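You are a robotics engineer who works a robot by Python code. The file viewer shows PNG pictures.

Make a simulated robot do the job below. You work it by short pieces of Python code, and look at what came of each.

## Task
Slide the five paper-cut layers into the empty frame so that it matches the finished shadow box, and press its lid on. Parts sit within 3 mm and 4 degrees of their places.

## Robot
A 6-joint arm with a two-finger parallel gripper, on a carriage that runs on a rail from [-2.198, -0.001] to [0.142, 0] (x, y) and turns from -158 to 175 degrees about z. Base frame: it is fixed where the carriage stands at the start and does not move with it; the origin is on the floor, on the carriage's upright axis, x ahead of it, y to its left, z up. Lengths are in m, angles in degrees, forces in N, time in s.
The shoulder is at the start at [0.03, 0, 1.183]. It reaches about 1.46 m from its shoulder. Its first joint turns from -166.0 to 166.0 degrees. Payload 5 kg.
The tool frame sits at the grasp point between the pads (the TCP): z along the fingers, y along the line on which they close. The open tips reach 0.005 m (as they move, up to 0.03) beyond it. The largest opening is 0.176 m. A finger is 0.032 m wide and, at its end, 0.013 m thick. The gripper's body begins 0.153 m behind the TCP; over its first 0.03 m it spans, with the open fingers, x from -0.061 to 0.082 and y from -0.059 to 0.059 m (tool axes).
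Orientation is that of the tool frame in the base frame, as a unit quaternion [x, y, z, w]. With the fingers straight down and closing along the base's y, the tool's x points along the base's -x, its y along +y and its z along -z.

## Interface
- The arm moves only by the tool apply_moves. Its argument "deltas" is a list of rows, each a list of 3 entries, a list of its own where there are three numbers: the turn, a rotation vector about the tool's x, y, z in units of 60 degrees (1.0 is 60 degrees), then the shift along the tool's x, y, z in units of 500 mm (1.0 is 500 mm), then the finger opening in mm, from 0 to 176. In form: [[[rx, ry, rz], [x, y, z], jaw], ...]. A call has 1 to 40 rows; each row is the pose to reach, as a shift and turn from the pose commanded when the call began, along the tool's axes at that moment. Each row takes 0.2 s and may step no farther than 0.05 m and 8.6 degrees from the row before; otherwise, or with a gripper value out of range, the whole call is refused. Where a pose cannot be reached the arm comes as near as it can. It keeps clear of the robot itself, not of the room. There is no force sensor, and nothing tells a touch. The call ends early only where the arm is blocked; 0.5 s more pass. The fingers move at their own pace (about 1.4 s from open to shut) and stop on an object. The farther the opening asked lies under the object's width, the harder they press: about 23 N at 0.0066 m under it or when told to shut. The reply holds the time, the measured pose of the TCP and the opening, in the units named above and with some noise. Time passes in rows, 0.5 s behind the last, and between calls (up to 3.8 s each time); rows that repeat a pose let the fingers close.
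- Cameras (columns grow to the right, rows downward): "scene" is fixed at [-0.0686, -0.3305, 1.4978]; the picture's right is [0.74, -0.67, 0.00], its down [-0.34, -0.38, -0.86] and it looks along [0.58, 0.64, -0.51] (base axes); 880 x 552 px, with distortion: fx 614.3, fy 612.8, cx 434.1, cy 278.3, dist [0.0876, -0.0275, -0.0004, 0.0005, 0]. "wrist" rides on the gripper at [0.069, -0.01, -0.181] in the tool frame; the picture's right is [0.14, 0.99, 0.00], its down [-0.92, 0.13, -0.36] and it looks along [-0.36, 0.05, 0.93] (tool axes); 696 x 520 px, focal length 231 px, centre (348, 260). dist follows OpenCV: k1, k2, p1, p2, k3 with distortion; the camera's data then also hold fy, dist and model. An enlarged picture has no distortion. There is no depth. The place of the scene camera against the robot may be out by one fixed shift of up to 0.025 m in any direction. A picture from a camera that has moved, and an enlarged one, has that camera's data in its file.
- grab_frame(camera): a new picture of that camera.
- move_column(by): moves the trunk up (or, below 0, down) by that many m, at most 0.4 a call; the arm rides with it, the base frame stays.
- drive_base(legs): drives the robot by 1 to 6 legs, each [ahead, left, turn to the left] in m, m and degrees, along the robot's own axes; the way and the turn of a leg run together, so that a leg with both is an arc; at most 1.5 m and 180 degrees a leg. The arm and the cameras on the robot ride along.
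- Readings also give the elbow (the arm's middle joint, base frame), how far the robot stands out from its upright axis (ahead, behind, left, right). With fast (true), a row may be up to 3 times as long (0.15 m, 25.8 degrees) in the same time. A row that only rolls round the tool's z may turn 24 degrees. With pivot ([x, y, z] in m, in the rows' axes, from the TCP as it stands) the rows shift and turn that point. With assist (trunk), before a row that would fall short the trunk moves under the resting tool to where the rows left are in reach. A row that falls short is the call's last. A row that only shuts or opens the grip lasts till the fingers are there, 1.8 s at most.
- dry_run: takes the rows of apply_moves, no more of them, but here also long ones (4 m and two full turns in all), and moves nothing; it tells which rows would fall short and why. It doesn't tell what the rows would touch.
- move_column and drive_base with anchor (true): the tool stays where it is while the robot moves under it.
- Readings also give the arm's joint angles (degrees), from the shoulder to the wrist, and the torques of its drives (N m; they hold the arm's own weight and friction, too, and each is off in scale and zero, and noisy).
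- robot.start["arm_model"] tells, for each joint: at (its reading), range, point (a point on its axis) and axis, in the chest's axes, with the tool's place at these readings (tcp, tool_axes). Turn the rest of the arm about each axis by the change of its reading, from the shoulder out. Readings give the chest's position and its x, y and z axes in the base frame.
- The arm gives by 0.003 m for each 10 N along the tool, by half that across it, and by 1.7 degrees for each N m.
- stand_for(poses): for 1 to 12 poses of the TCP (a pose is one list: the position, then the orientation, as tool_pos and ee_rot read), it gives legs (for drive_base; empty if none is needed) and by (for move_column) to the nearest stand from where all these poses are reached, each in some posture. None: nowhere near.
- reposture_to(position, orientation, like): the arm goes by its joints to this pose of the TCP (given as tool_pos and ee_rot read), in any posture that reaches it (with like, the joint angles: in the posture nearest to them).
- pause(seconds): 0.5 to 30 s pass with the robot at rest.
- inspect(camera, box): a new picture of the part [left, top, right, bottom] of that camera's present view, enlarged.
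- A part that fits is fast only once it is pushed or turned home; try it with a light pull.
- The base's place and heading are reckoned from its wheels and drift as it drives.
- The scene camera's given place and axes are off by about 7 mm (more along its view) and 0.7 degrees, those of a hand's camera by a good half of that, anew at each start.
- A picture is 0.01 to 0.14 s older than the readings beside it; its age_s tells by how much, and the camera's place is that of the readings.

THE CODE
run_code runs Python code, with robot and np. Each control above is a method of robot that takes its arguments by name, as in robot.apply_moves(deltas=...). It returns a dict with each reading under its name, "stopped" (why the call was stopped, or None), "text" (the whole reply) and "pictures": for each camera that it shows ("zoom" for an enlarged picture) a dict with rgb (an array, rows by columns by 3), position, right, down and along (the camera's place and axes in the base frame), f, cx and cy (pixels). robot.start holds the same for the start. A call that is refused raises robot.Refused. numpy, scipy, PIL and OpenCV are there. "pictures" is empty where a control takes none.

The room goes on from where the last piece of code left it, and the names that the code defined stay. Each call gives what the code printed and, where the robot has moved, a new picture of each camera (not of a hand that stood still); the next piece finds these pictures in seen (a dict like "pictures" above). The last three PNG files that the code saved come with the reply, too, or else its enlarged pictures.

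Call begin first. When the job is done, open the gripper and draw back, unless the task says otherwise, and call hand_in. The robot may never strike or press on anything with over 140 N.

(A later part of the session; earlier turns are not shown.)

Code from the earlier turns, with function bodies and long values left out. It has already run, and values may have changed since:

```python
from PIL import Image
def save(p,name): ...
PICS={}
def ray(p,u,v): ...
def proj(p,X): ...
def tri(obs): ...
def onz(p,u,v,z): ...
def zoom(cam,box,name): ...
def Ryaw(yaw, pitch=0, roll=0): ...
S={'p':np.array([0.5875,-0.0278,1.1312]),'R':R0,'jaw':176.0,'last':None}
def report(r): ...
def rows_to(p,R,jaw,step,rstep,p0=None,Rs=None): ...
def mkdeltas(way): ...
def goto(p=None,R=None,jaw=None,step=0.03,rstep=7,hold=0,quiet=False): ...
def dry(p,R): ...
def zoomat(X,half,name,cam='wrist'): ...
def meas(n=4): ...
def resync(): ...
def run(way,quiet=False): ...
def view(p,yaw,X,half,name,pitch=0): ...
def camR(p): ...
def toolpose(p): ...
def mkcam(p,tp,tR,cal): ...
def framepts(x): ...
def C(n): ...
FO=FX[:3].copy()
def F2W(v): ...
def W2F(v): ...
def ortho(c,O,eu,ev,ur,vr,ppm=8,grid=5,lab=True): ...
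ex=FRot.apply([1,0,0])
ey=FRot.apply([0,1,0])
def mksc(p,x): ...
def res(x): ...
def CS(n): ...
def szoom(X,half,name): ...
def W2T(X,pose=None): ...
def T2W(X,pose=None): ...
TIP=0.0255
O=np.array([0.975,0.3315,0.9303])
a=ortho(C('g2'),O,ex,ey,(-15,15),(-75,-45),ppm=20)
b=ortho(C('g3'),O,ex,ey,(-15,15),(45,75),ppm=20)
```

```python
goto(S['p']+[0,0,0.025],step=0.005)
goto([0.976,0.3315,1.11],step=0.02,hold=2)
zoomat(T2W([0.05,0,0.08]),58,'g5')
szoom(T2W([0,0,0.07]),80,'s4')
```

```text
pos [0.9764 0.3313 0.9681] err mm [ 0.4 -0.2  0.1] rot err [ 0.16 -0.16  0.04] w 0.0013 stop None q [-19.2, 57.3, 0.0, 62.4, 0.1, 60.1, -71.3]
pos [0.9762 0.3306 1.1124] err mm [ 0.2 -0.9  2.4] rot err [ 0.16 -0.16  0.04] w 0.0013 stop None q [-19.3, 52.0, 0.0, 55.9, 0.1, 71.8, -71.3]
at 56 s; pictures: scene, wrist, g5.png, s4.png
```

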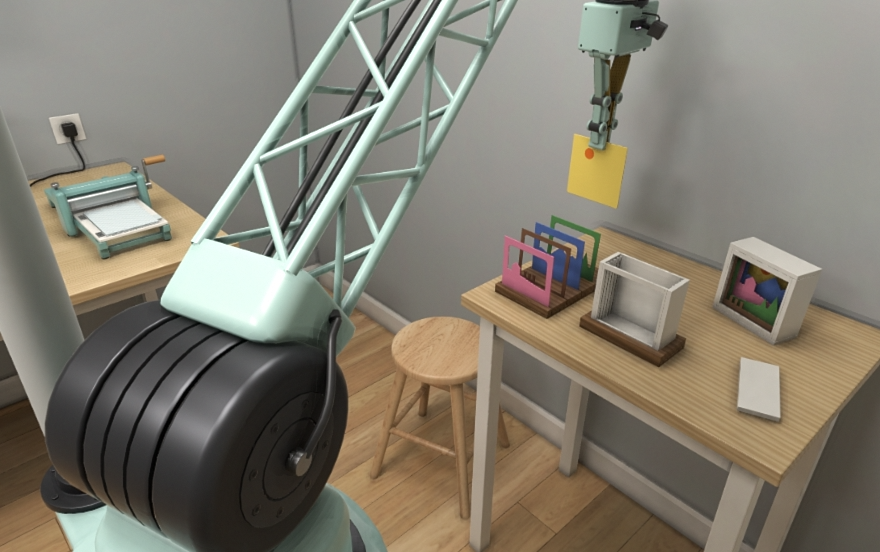

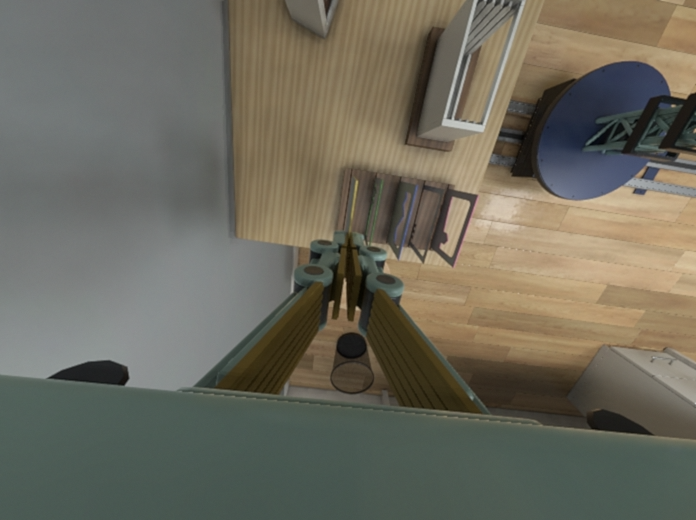

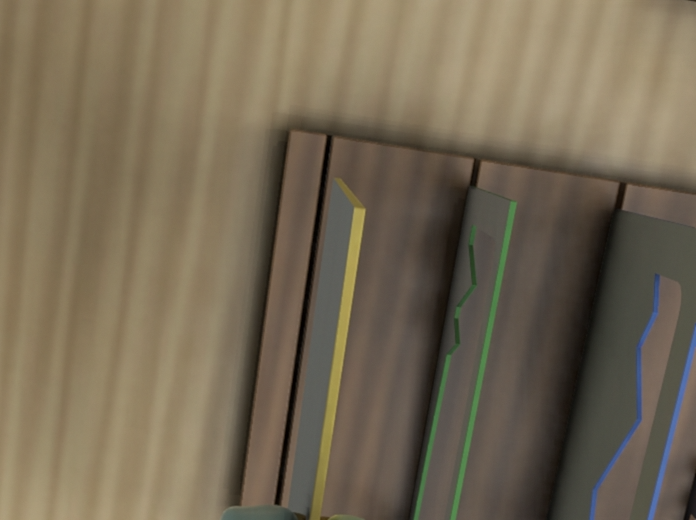

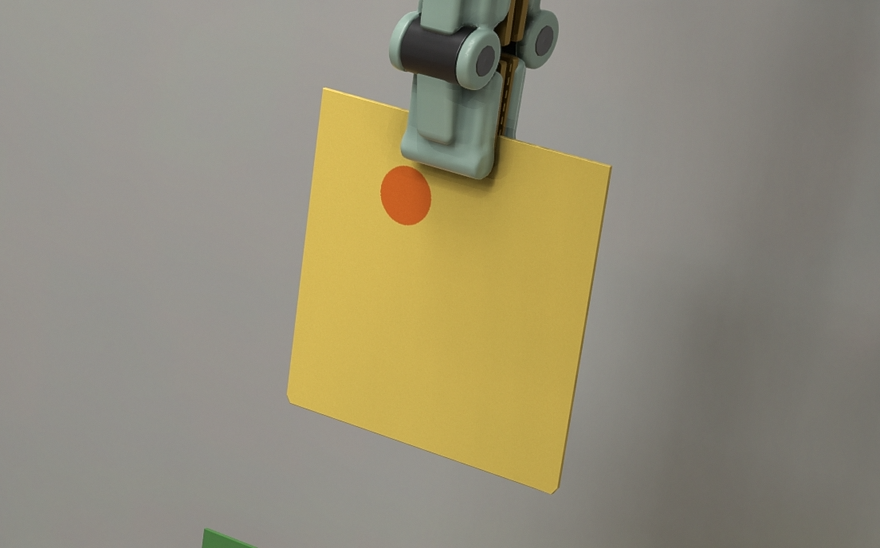

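```python
def onplane(c,u,v,O,n):
    o,d=ray(c,u,v);return o+d*((O-o)@n)/(d@n)
ny=S['R'].apply([0,1,0])
for uv in [(323,88),(609,166),(287,395),(290,402),(552,493),(558,488)]:
    print(uv,W2T(onplane(CS('s4'),*uv,T2W([0,0.0005,0]),ny))*1000)
def toolray(n,u,v,z):
    c=C(n);pose=PICS[n]['cmd'];o,d=ray(c,u,v);o=W2T(o,pose);d=pose[1].inv().apply(d);return (o+d*(z-o[2])/d[2])*1000
print(toolray('g5',360,209,0.0125),toolray('g5',338,179,0.135))
def handortho(n,z,xr=(45,75),yr=(-15,15),ppm=20):
    pose=PICS[n]['cmd'];return ortho(C(n),T2W([0,0,z],pose),pose[1].apply([0,1,0]),pose[1].apply([1,0,0]),yr,xr,ppm=ppm)
Image.fromarray(np.hstack([handortho('g5',0.0125),handortho('g5',0.135)])).save('o1.png')
```

```text
(323, 88) [-62.9139   0.5     14.1922]
(609, 166) [59.8832  0.5    12.5677]
(287, 395) [-62.1562   0.5    137.4197]
(290, 402) [-60.3612   0.5    139.8098]
(552, 493) [ 59.2315   0.5    138.1277]
(558, 488) [ 61.3207   0.5    135.3983]
[61.3665 -0.3685 12.5   ] [ 61.8981  -0.4804 135.    ]
at 56 s; pictures: o1.png
```

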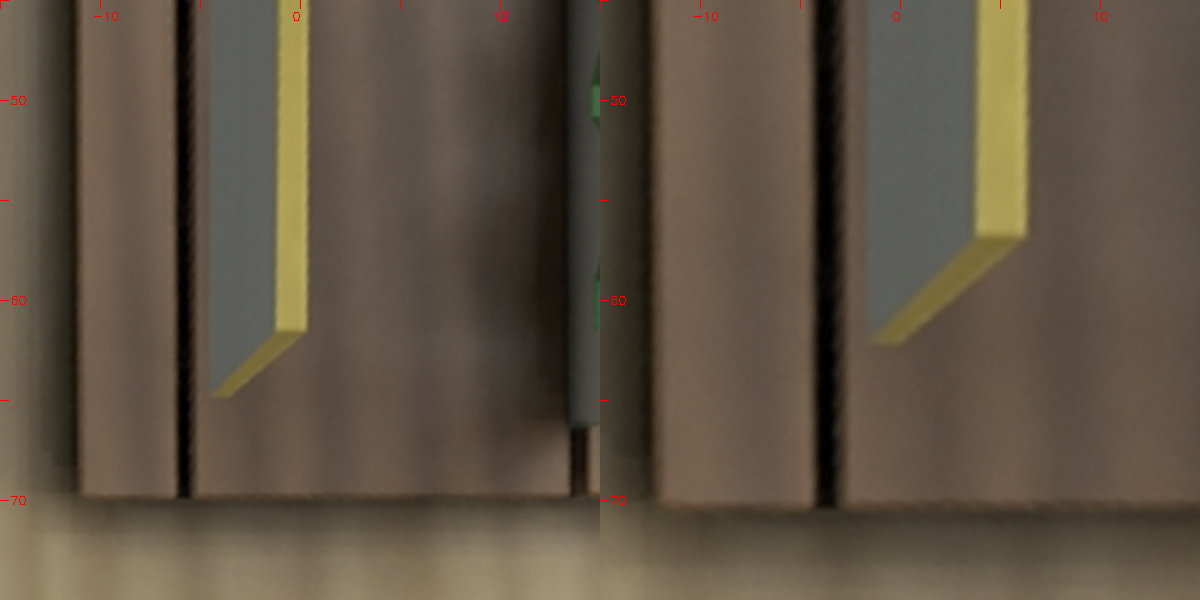

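```python
SLOT={'brown':-0.0196,'green':-0.0098,'pink':0.0,'blue':0.0098,'yellow':0.0196}
RI=Ryaw(90.36)
def hover(name,off,h):
    return F2W([SLOT[name],0,h])-RI.apply(off)
off=np.array([0.0008,-0.0006,0.1385])
p=hover('yellow',off,0.025);print(p)
goto(p,RI,step=0.025,quiet=True)
goto(hover('yellow',off,0.004),step=0.007,hold=2)
def look(tag,name):
    zoomat(F2W([0,-0.045,0.0]),58,tag+'w')
    szoom(F2W([0,0,0.0]),73,tag+'s')
    a=ortho(C(tag+'w'),FO,ex,ey,(-35,35),(-75,-35),ppm=14)
    Image.fromarray(a).save(tag+'o.png')
look('y1','yellow')
```

```text
[0.86   0.1212 1.1092]
pos [0.8602 0.1207 1.0891] err mm [ 0.2 -0.5  0.9] rot err [ 0.08 -0.08  0.13] w 0.0013 stop None q [-8.2, 37.9, 0.0, 88.9, 0.1, 53.0, -82.3]
at 60 s; pictures: scene, wrist, y1w.png, y1s.png, y1o.png
```

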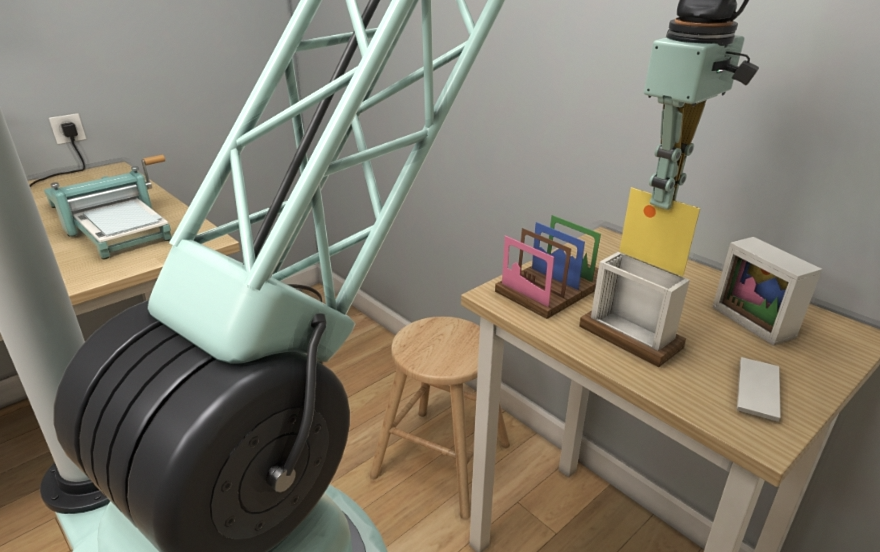

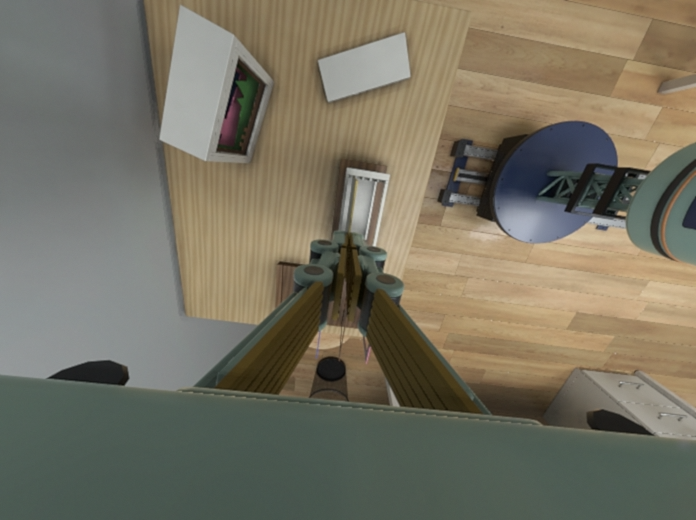

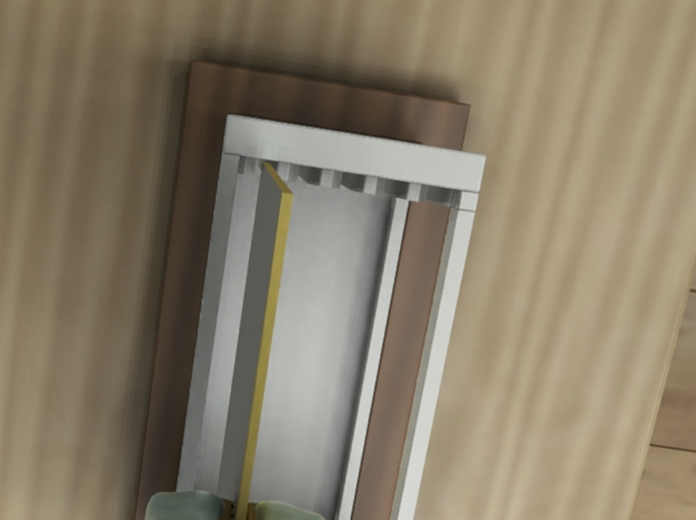

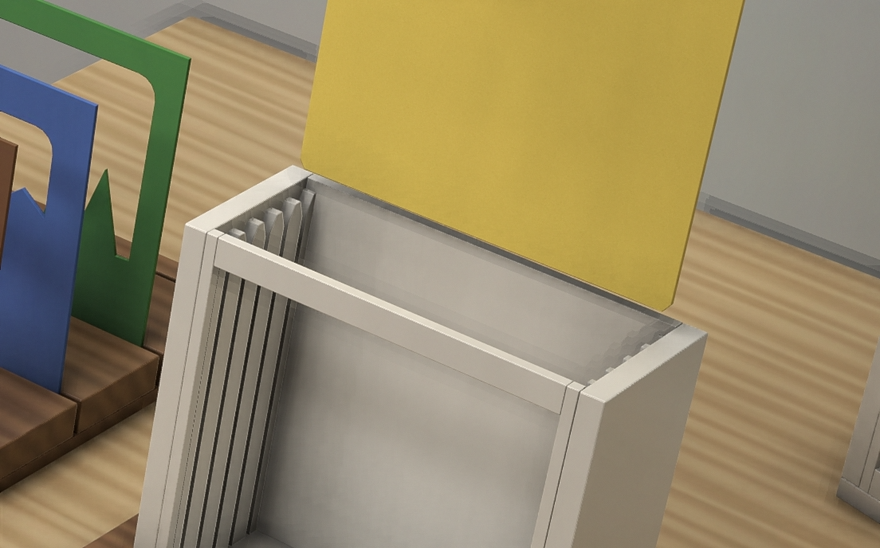

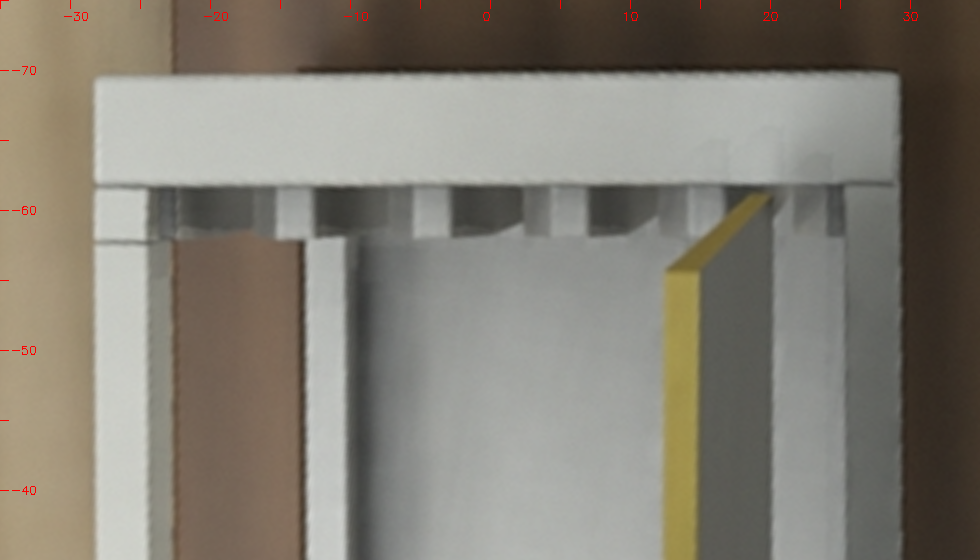

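```python
goto(S['p']+[0.0004,-0.0002,-0.004],step=0.002,quiet=True)
goto(S['p']+[0,0,-0.005],step=0.001,hold=1)
print(S['last']['joint torques'])
look('y2','yellow')
```

```text
pos [0.8609 0.1202 1.0794] err mm [ 0.5 -0.8  0.2] rot err [ 0.08 -0.08  0.13] w 0.0013 stop None q [-8.2, 38.3, 0.0, 89.3, 0.1, 52.2, -82.3]
[-0.19, -67.24, -0.85, -20.66, -0.05, -0.36, 0.29]
at 62 s; pictures: scene, wrist, y2w.png, y2s.png, y2o.png
```

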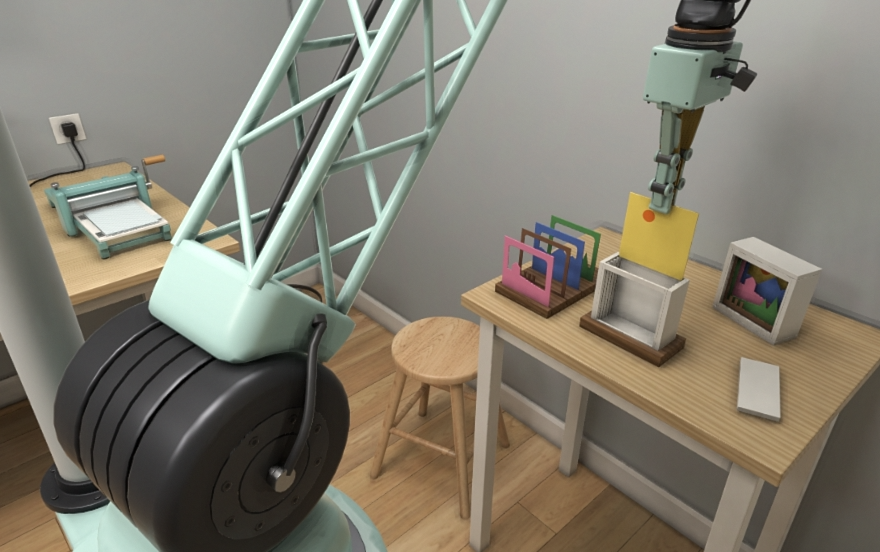

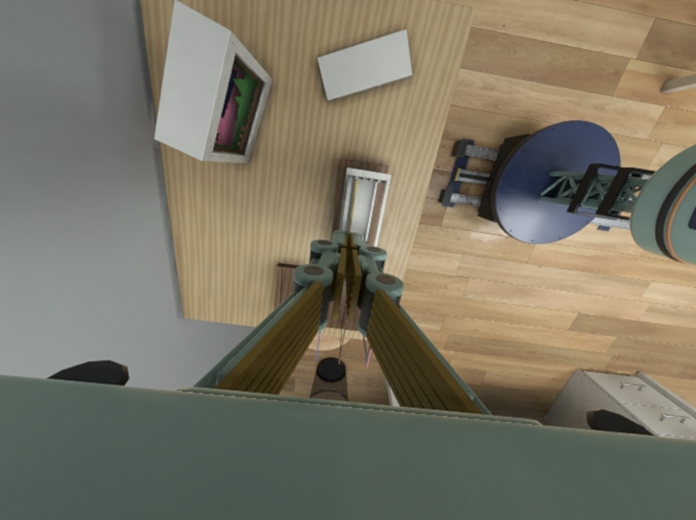

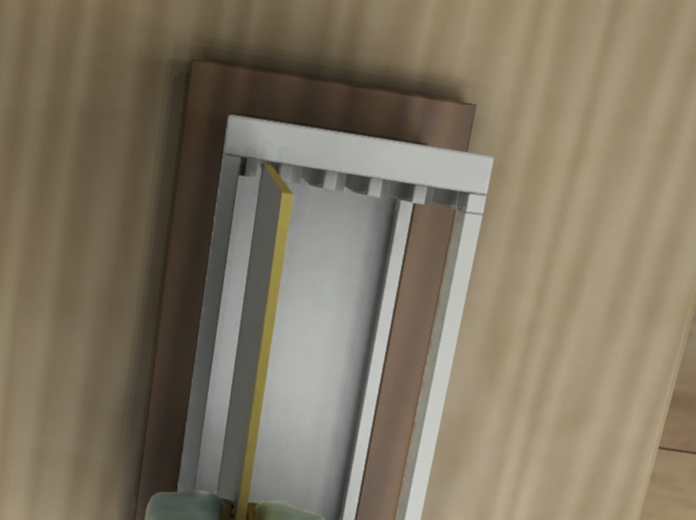

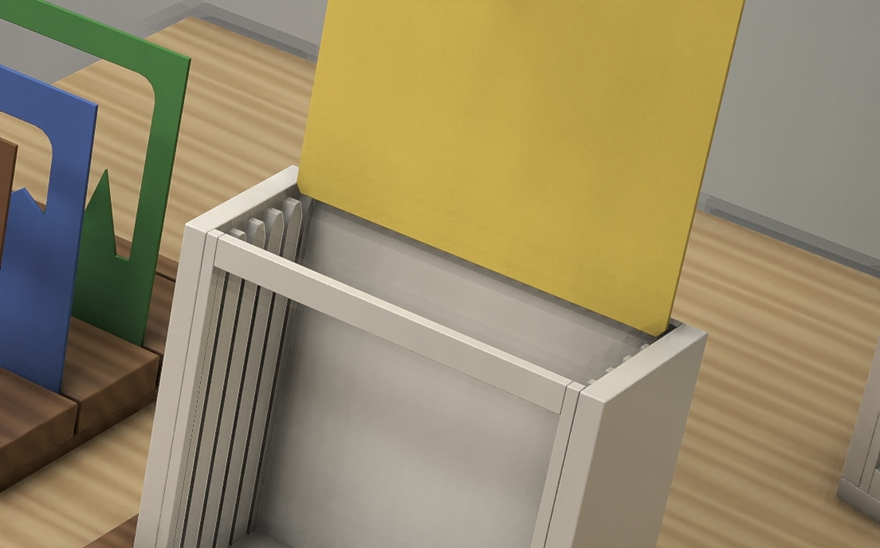

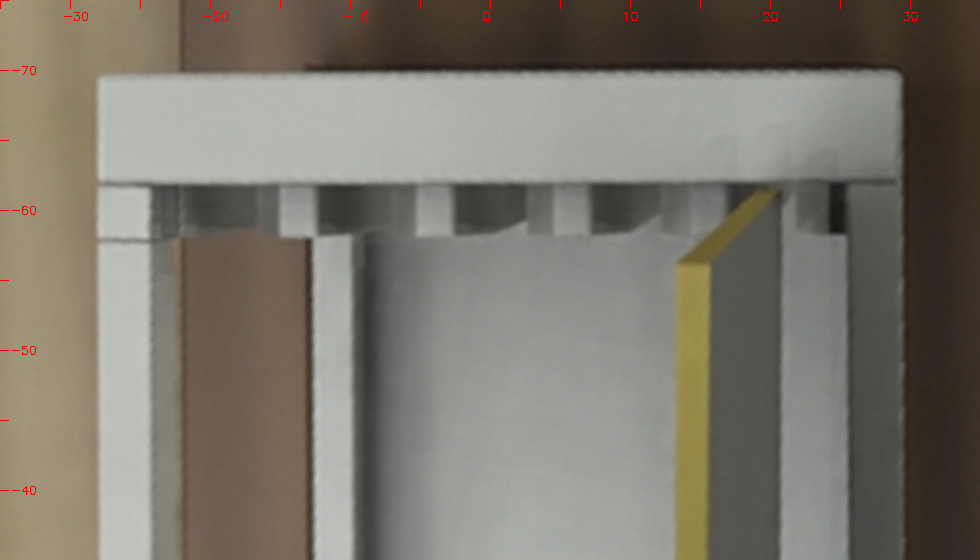

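```python
goto(S['p']+[0.0001,0,-0.018],step=0.0015,hold=1)
print(S['last']['joint torques'])
look('y3','yellow')
```

```text
pos [0.8613 0.1189 1.0616] err mm [ 0.8 -2.1  0.4] rot err [ 0.08 -0.08  0.13] w 0.0013 stop None q [-8.2, 39.3, 0.0, 90.0, 0.1, 50.6, -82.4]
[0.47, -67.52, -0.27, -20.53, -0.02, -0.32, 0.38]
at 65 s; pictures: scene, wrist, y3w.png, y3s.png, y3o.png
```

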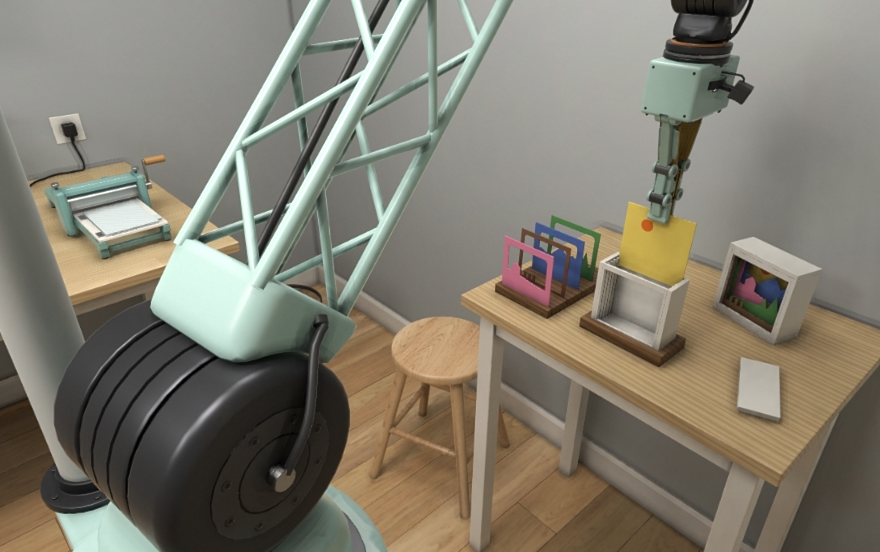

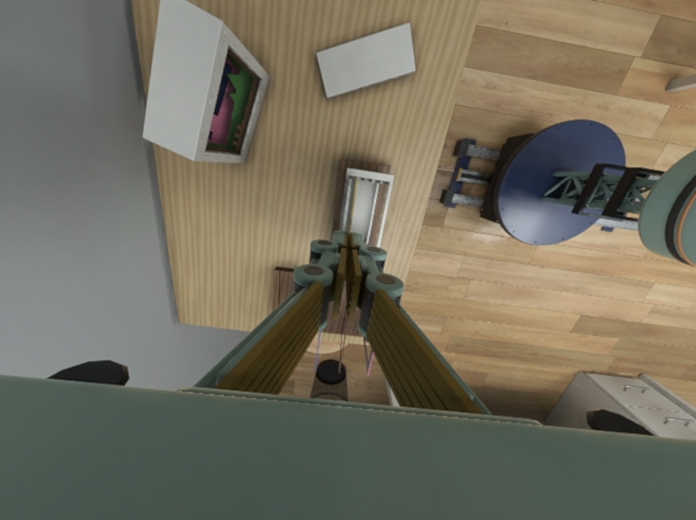

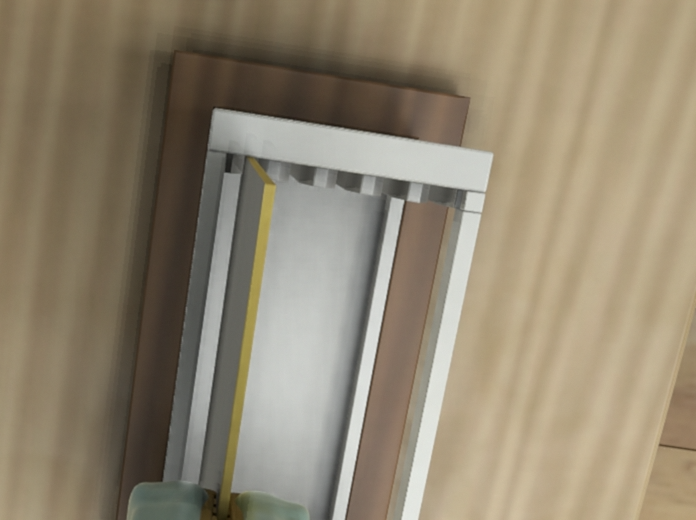

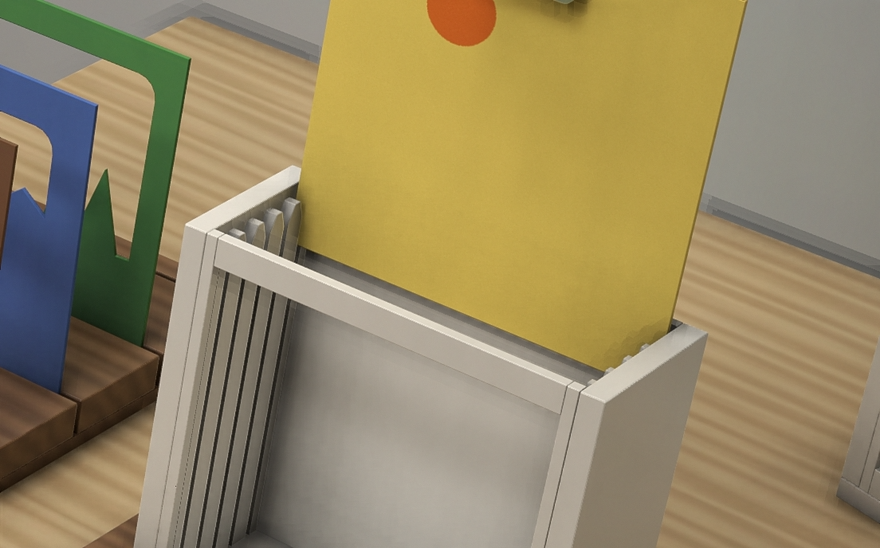

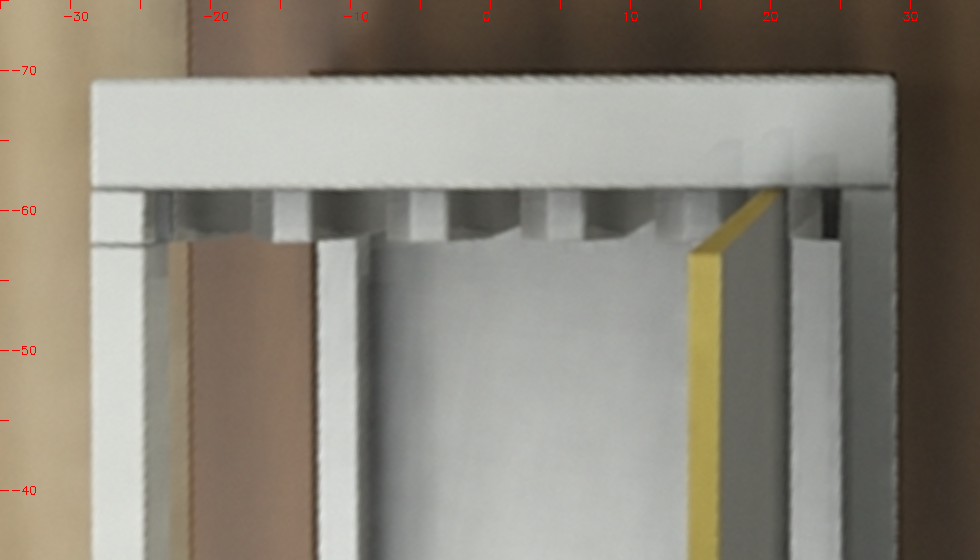

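```python
def slide_down(zend,stage=0.02,step=0.004):
    while S['p'][2]>zend+1e-6:
        z=max(zend,S['p'][2]-stage)
        r=goto([S['p'][0],S['p'][1],z],step=step,quiet=True)
        print(round(z,4),np.round((np.array(r['tool_pos'])-S['p'])*1000,1),r['joint torques'],r['gripper_width'])
        if r['tool_pos'][2]-z>0.003: print('resistance');break
slide_down(0.974)
look('y4','yellow')
```

```text
1.0412 [ 0.6 -1.9 -0.4] [0.29, -68.58, -0.86, -20.61, -0.02, -0.25, 0.34] 0.0013
1.0212 [ 1.3 -1.6  0.2] [-0.29, -67.57, -0.61, -19.63, -0.14, -0.32, 0.34] 0.0013
1.0012 [ 0.3 -0.1  0.7] [0.15, -68.8, -0.88, -19.68, -0.07, -0.19, 0.23] 0.0013
0.9812 [ 0.4 -0.5  1. ] [-0.59, -69.64, -0.5, -18.52, -0.2, -0.11, 0.31] 0.0013
0.974 [-0.8 -0.9  1. ] [-0.07, -69.23, -0.72, -18.36, -0.16, -0.05, 0.29] 0.0013
at 71 s; pictures: scene, wrist, y4w.png, y4s.png, y4o.png
```

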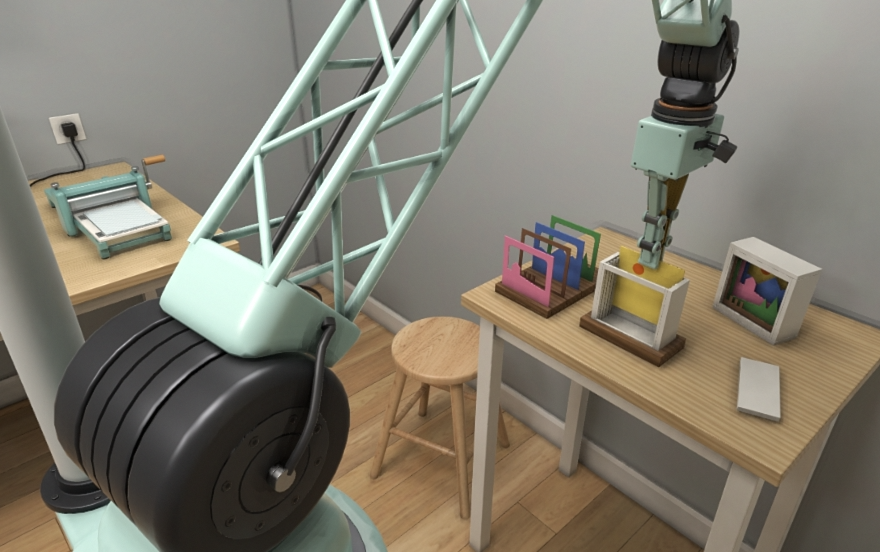

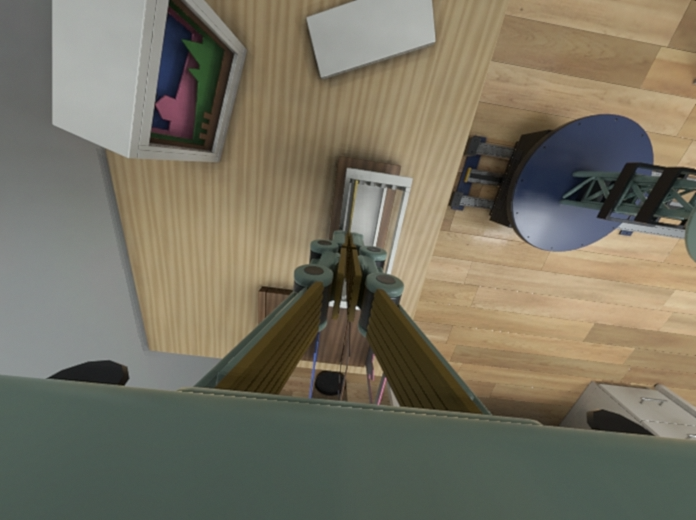

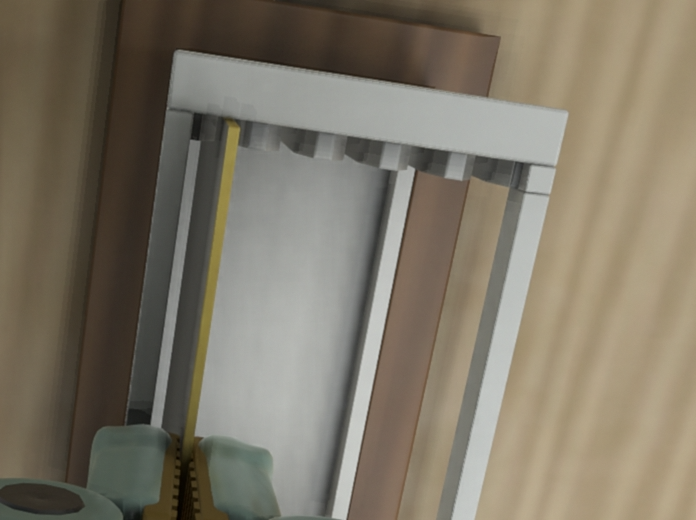

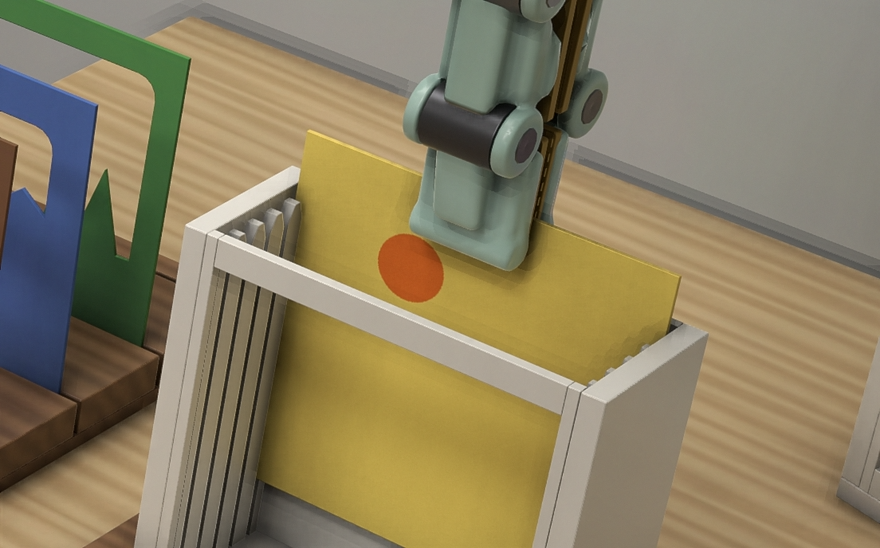

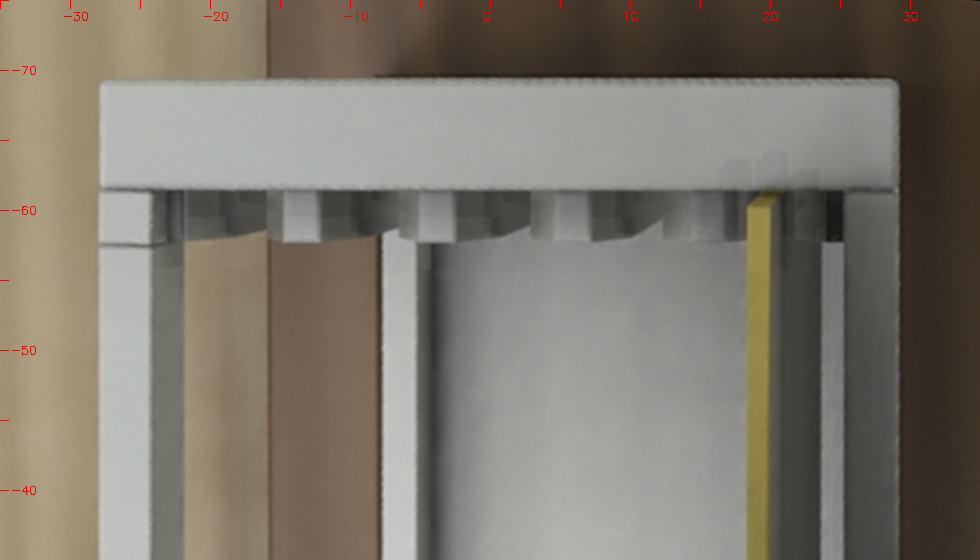

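```python
goto(S['p']+[0,0,-0.001],quiet=True)
goto(jaw=10,hold=2)
goto(S['p']+[0,0,0.04],step=0.01,hold=1)
zoomat(F2W([0,0,0.0]),95,'y5w')
szoom(F2W([0,0,-0.06]),100,'y5s')
```

```text
pos [0.862  0.1203 0.9727] err mm [ 1.5 -0.7 -0.3] rot err [ 0.16 -0.16  0.13] w 0.01 stop None q [-8.2, 44.0, 0.0, 92.8, 0.1, 43.0, -82.4]
pos [0.8612 0.1199 1.0113] err mm [ 0.7 -1.1 -1.7] rot err [ 0.16 -0.16  0.13] w 0.01 stop None q [-8.2, 41.8, 0.0, 91.7, 0.1, 46.3, -82.3]
at 74 s; pictures: scene, wrist, y5w.png, y5s.png
```

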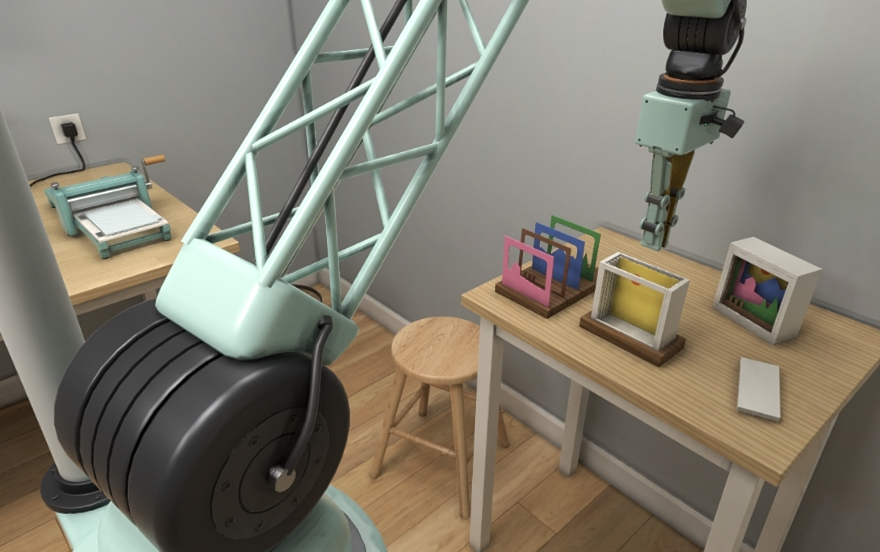

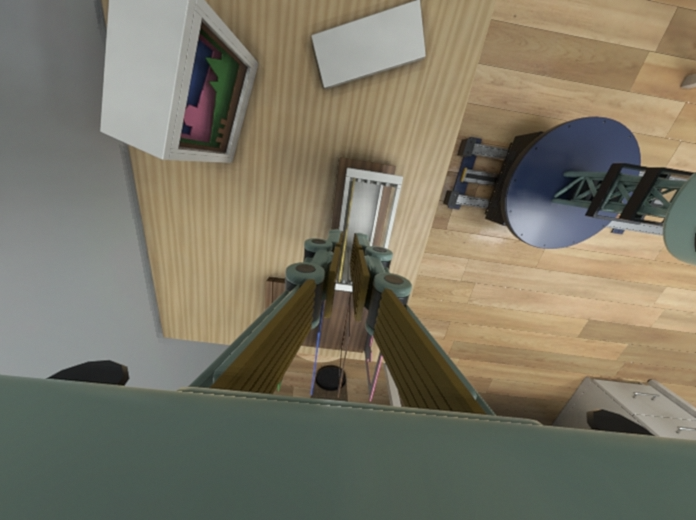

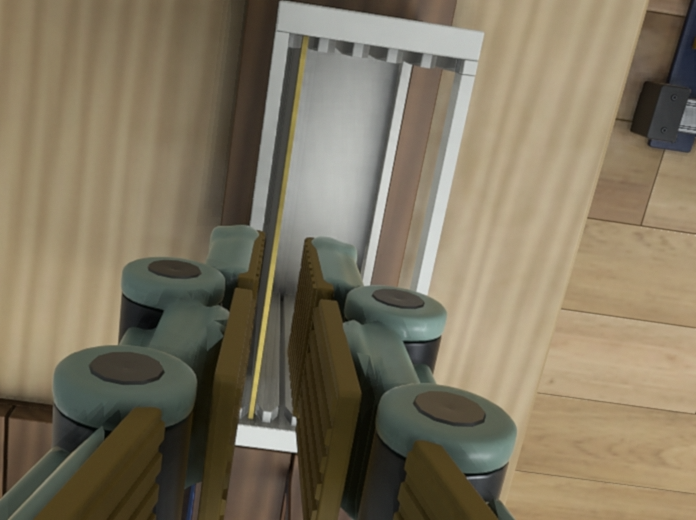

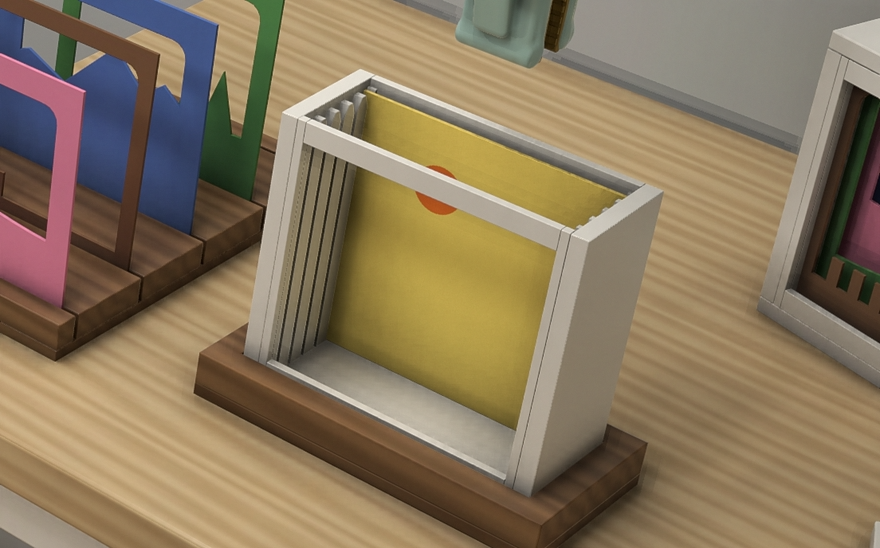

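```python
def approach(x,y,tag):
    goto([S['p'][0],S['p'][1],1.02],jaw=16,quiet=True)
    goto([x,y,1.01],Ryaw(90.45),jaw=16,quiet=True)
    goto([x,y,0.9305+TIP+0.006],step=0.015,hold=2)
    zoomat([x,0.30,0.93],58,tag+'a');zoomat([x,0.39,0.93],58,tag+'b')
    O=np.array([x,y,0.931])
    a=ortho(C(tag+'a'),O,ex,ey,(-15,15),(-75,-45),ppm=20);b=ortho(C(tag+'b'),O,ex,ey,(-15,15),(45,75),ppm=20)
    Image.fromarray(np.hstack([a,b])).save('o1.png')
approach(0.8790,0.3308,'b0')
```

```text
pos [0.8804 0.3302 0.9625] err mm [ 1.4 -0.6  0.5] rot err [0.16 0.   0.04] w 0.0161 stop None q [-21.2, 49.8, 0.0, 80.9, 0.1, 49.1, -69.3]
at 78 s; pictures: scene, wrist, b0a.png, b0b.png, o1.png
```

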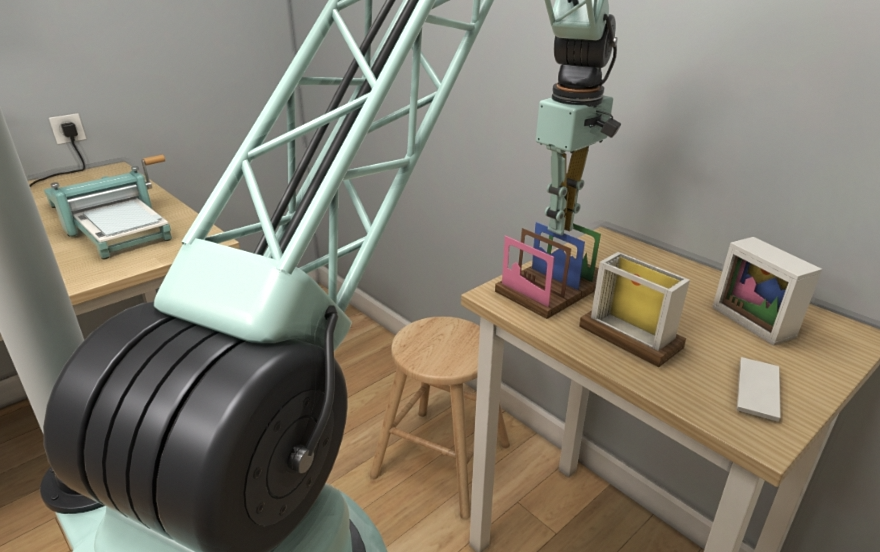

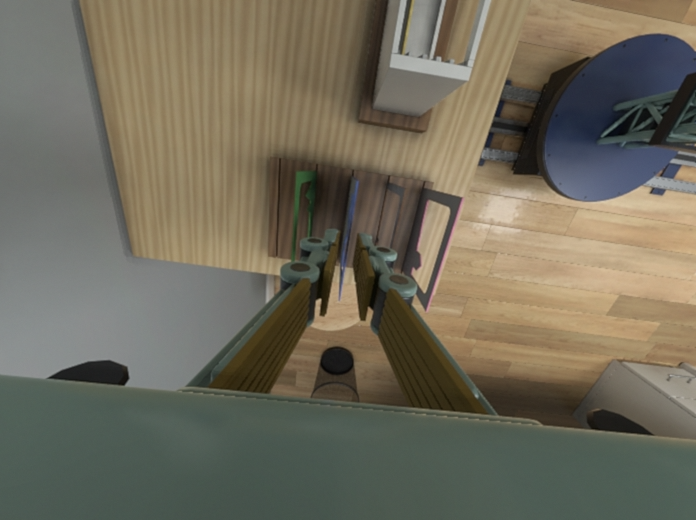

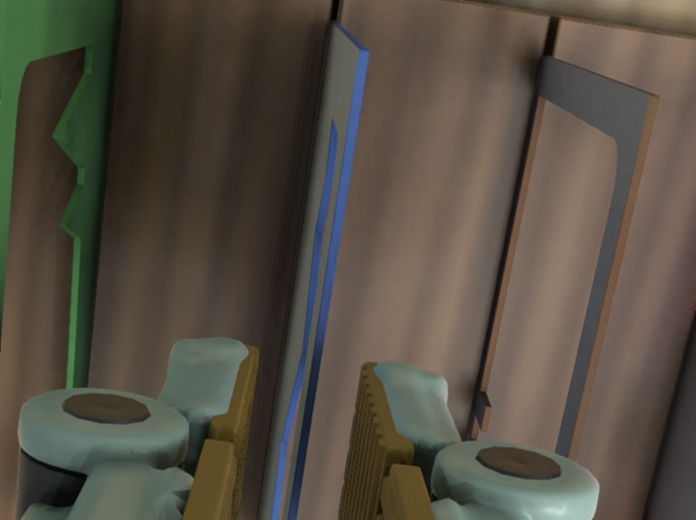

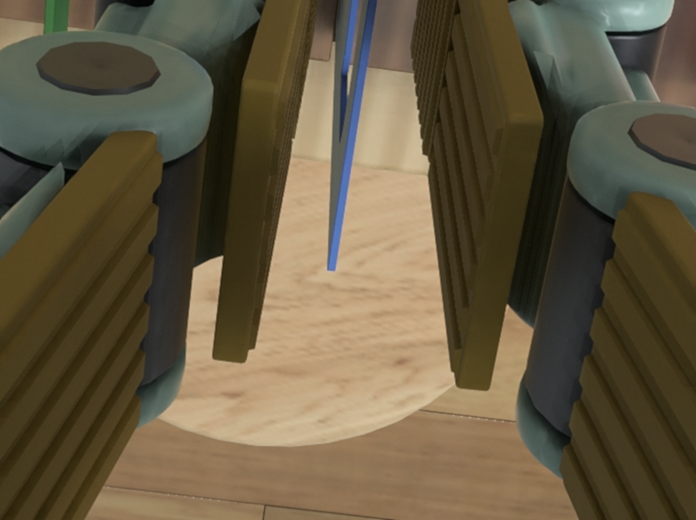

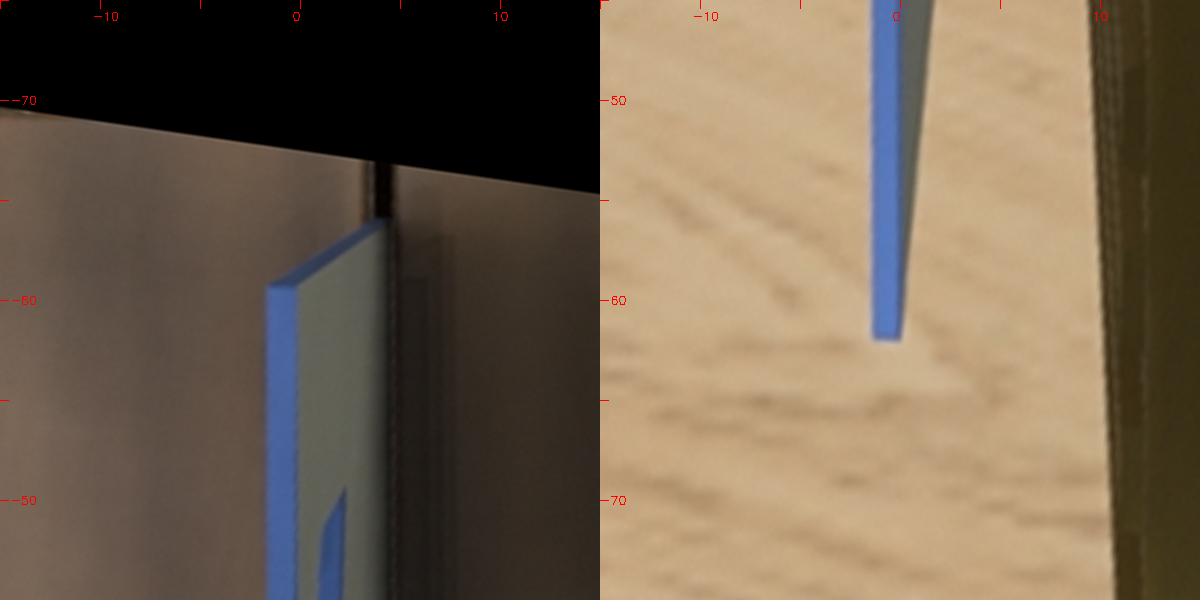

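```python
def pick(tag,dx=0,dy=0,depth=0.012):
    x,y=S['p'][0]+dx,S['p'][1]+dy
    goto([x,y,0.9305+TIP-depth],step=0.007,hold=1,quiet=True)
    r=goto(jaw=0,hold=2)
    goto(S['p']+[0,0,0.025],step=0.005,quiet=True)
    goto([x,y,1.11],step=0.02,hold=2)
    zoomat(T2W([0.05,0,0.08]),58,tag+'w')
    szoom(T2W([0,0,0.07]),80,tag+'s')
    Image.fromarray(np.hstack([handortho(tag+'w',0.0255-depth),handortho(tag+'w',0.135)])).save('o1.png')
pick('b1',dx=0.0005,dy=0.0004)
```

```text
pos [0.8808 0.3299 0.9445] err mm [ 1.3 -1.3  0.5] rot err [ 0.08 -0.08 -0.29] w 0.0015 stop None q [-21.2, 50.7, 0.0, 81.3, 0.1, 47.7, -69.1]
pos [0.8811 0.3299 1.1084] err mm [ 1.6 -1.3 -1.6] rot err [ 0.24 -0.08  0.04] w 0.0009 stop None q [-21.2, 43.0, 0.0, 75.4, 0.1, 61.4, -69.3]
at 84 s; pictures: scene, wrist, b1w.png, b1s.png, o1.png
```

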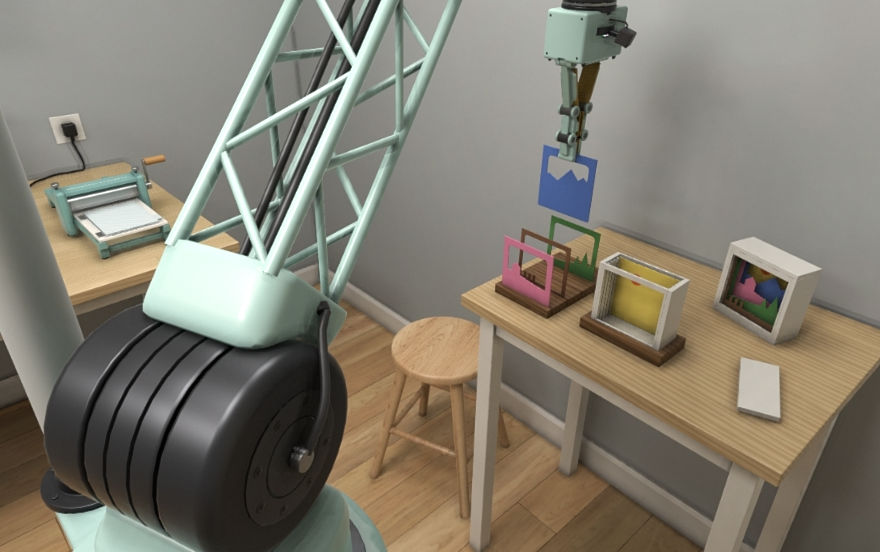

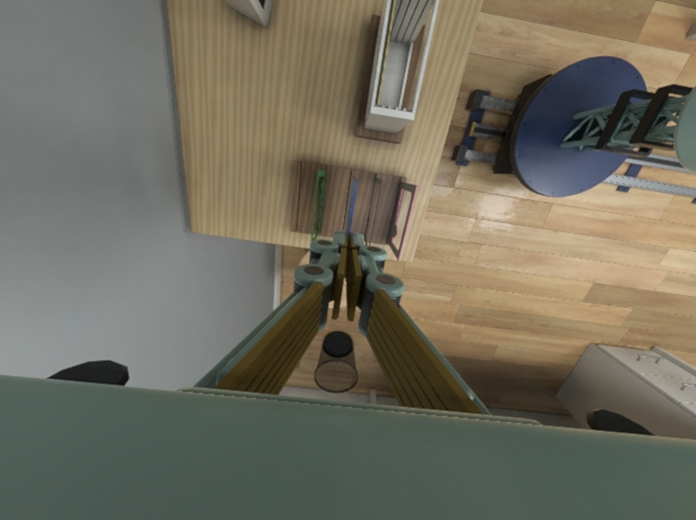

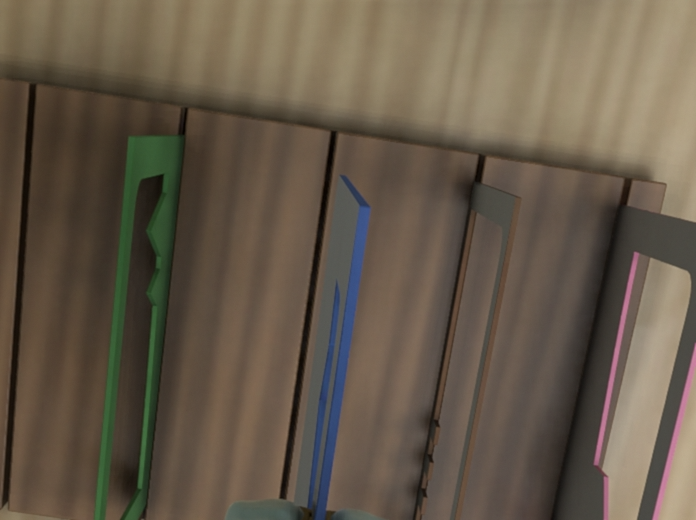

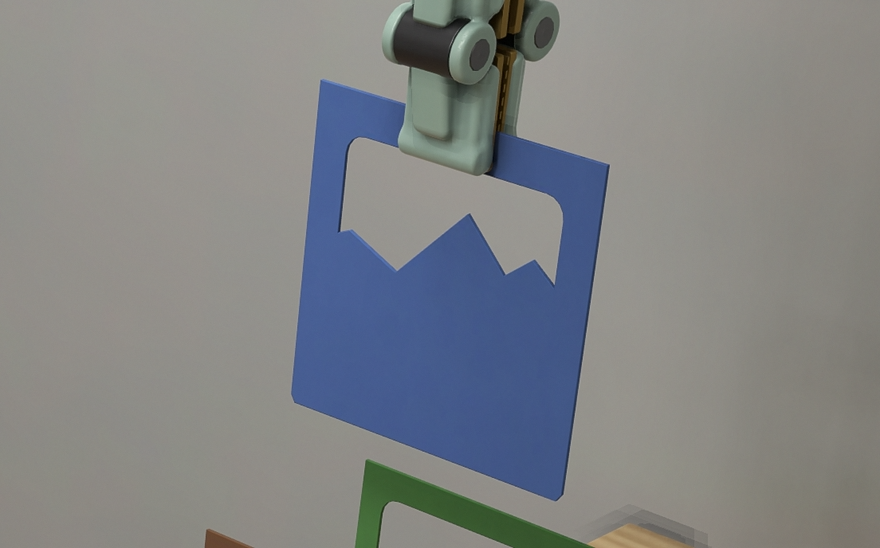

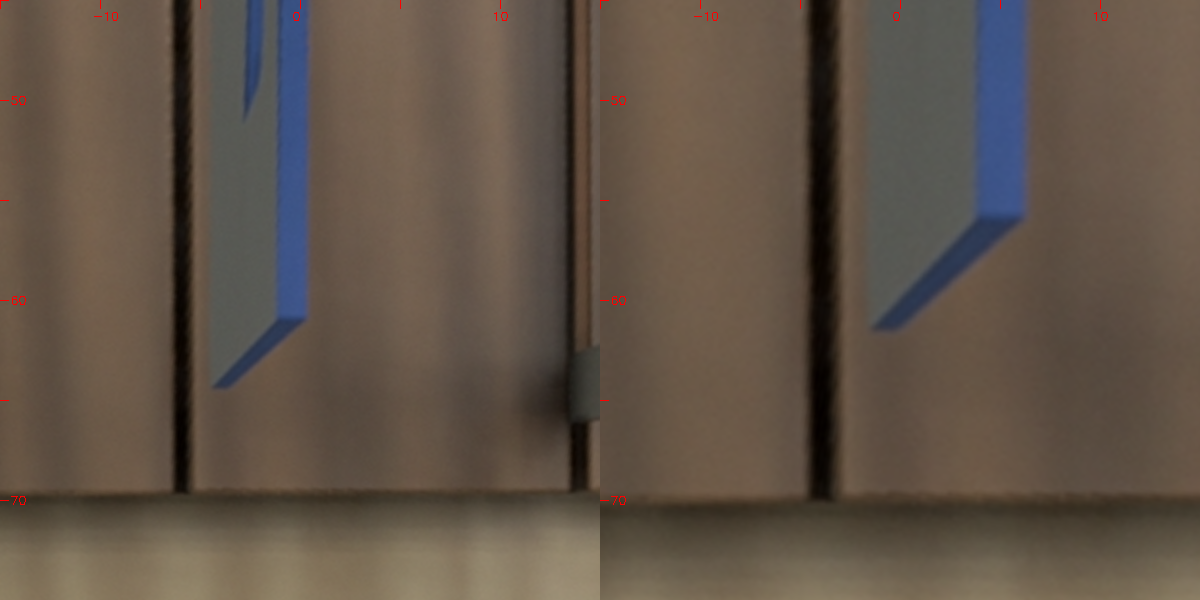

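```python
def tohover(name,cx,cy,zb=0.1395):
    off=np.array([(cx-61.4)*1e-3,(cy+0.1)*1e-3,zb]);corr=np.array([0.0004,-0.0002,0])
    goto(hover(name,off,0.025)+corr,RI,step=0.025,quiet=True)
    goto(hover(name,off,0.003)+corr,step=0.007,hold=2)
tohover('blue',61.5,-0.7)
look('b2','blue')
```

```text
pos [0.8506 0.1186 1.0901] err mm [ 0.  -1.6  1.9] rot err [ 0.08 -0.24  0.29] w 0.0009 stop None q [-8.3, 37.2, 0.0, 90.4, 0.1, 52.2, -82.3]
at 88 s; pictures: scene, wrist, b2w.png, b2s.png, b2o.png
```

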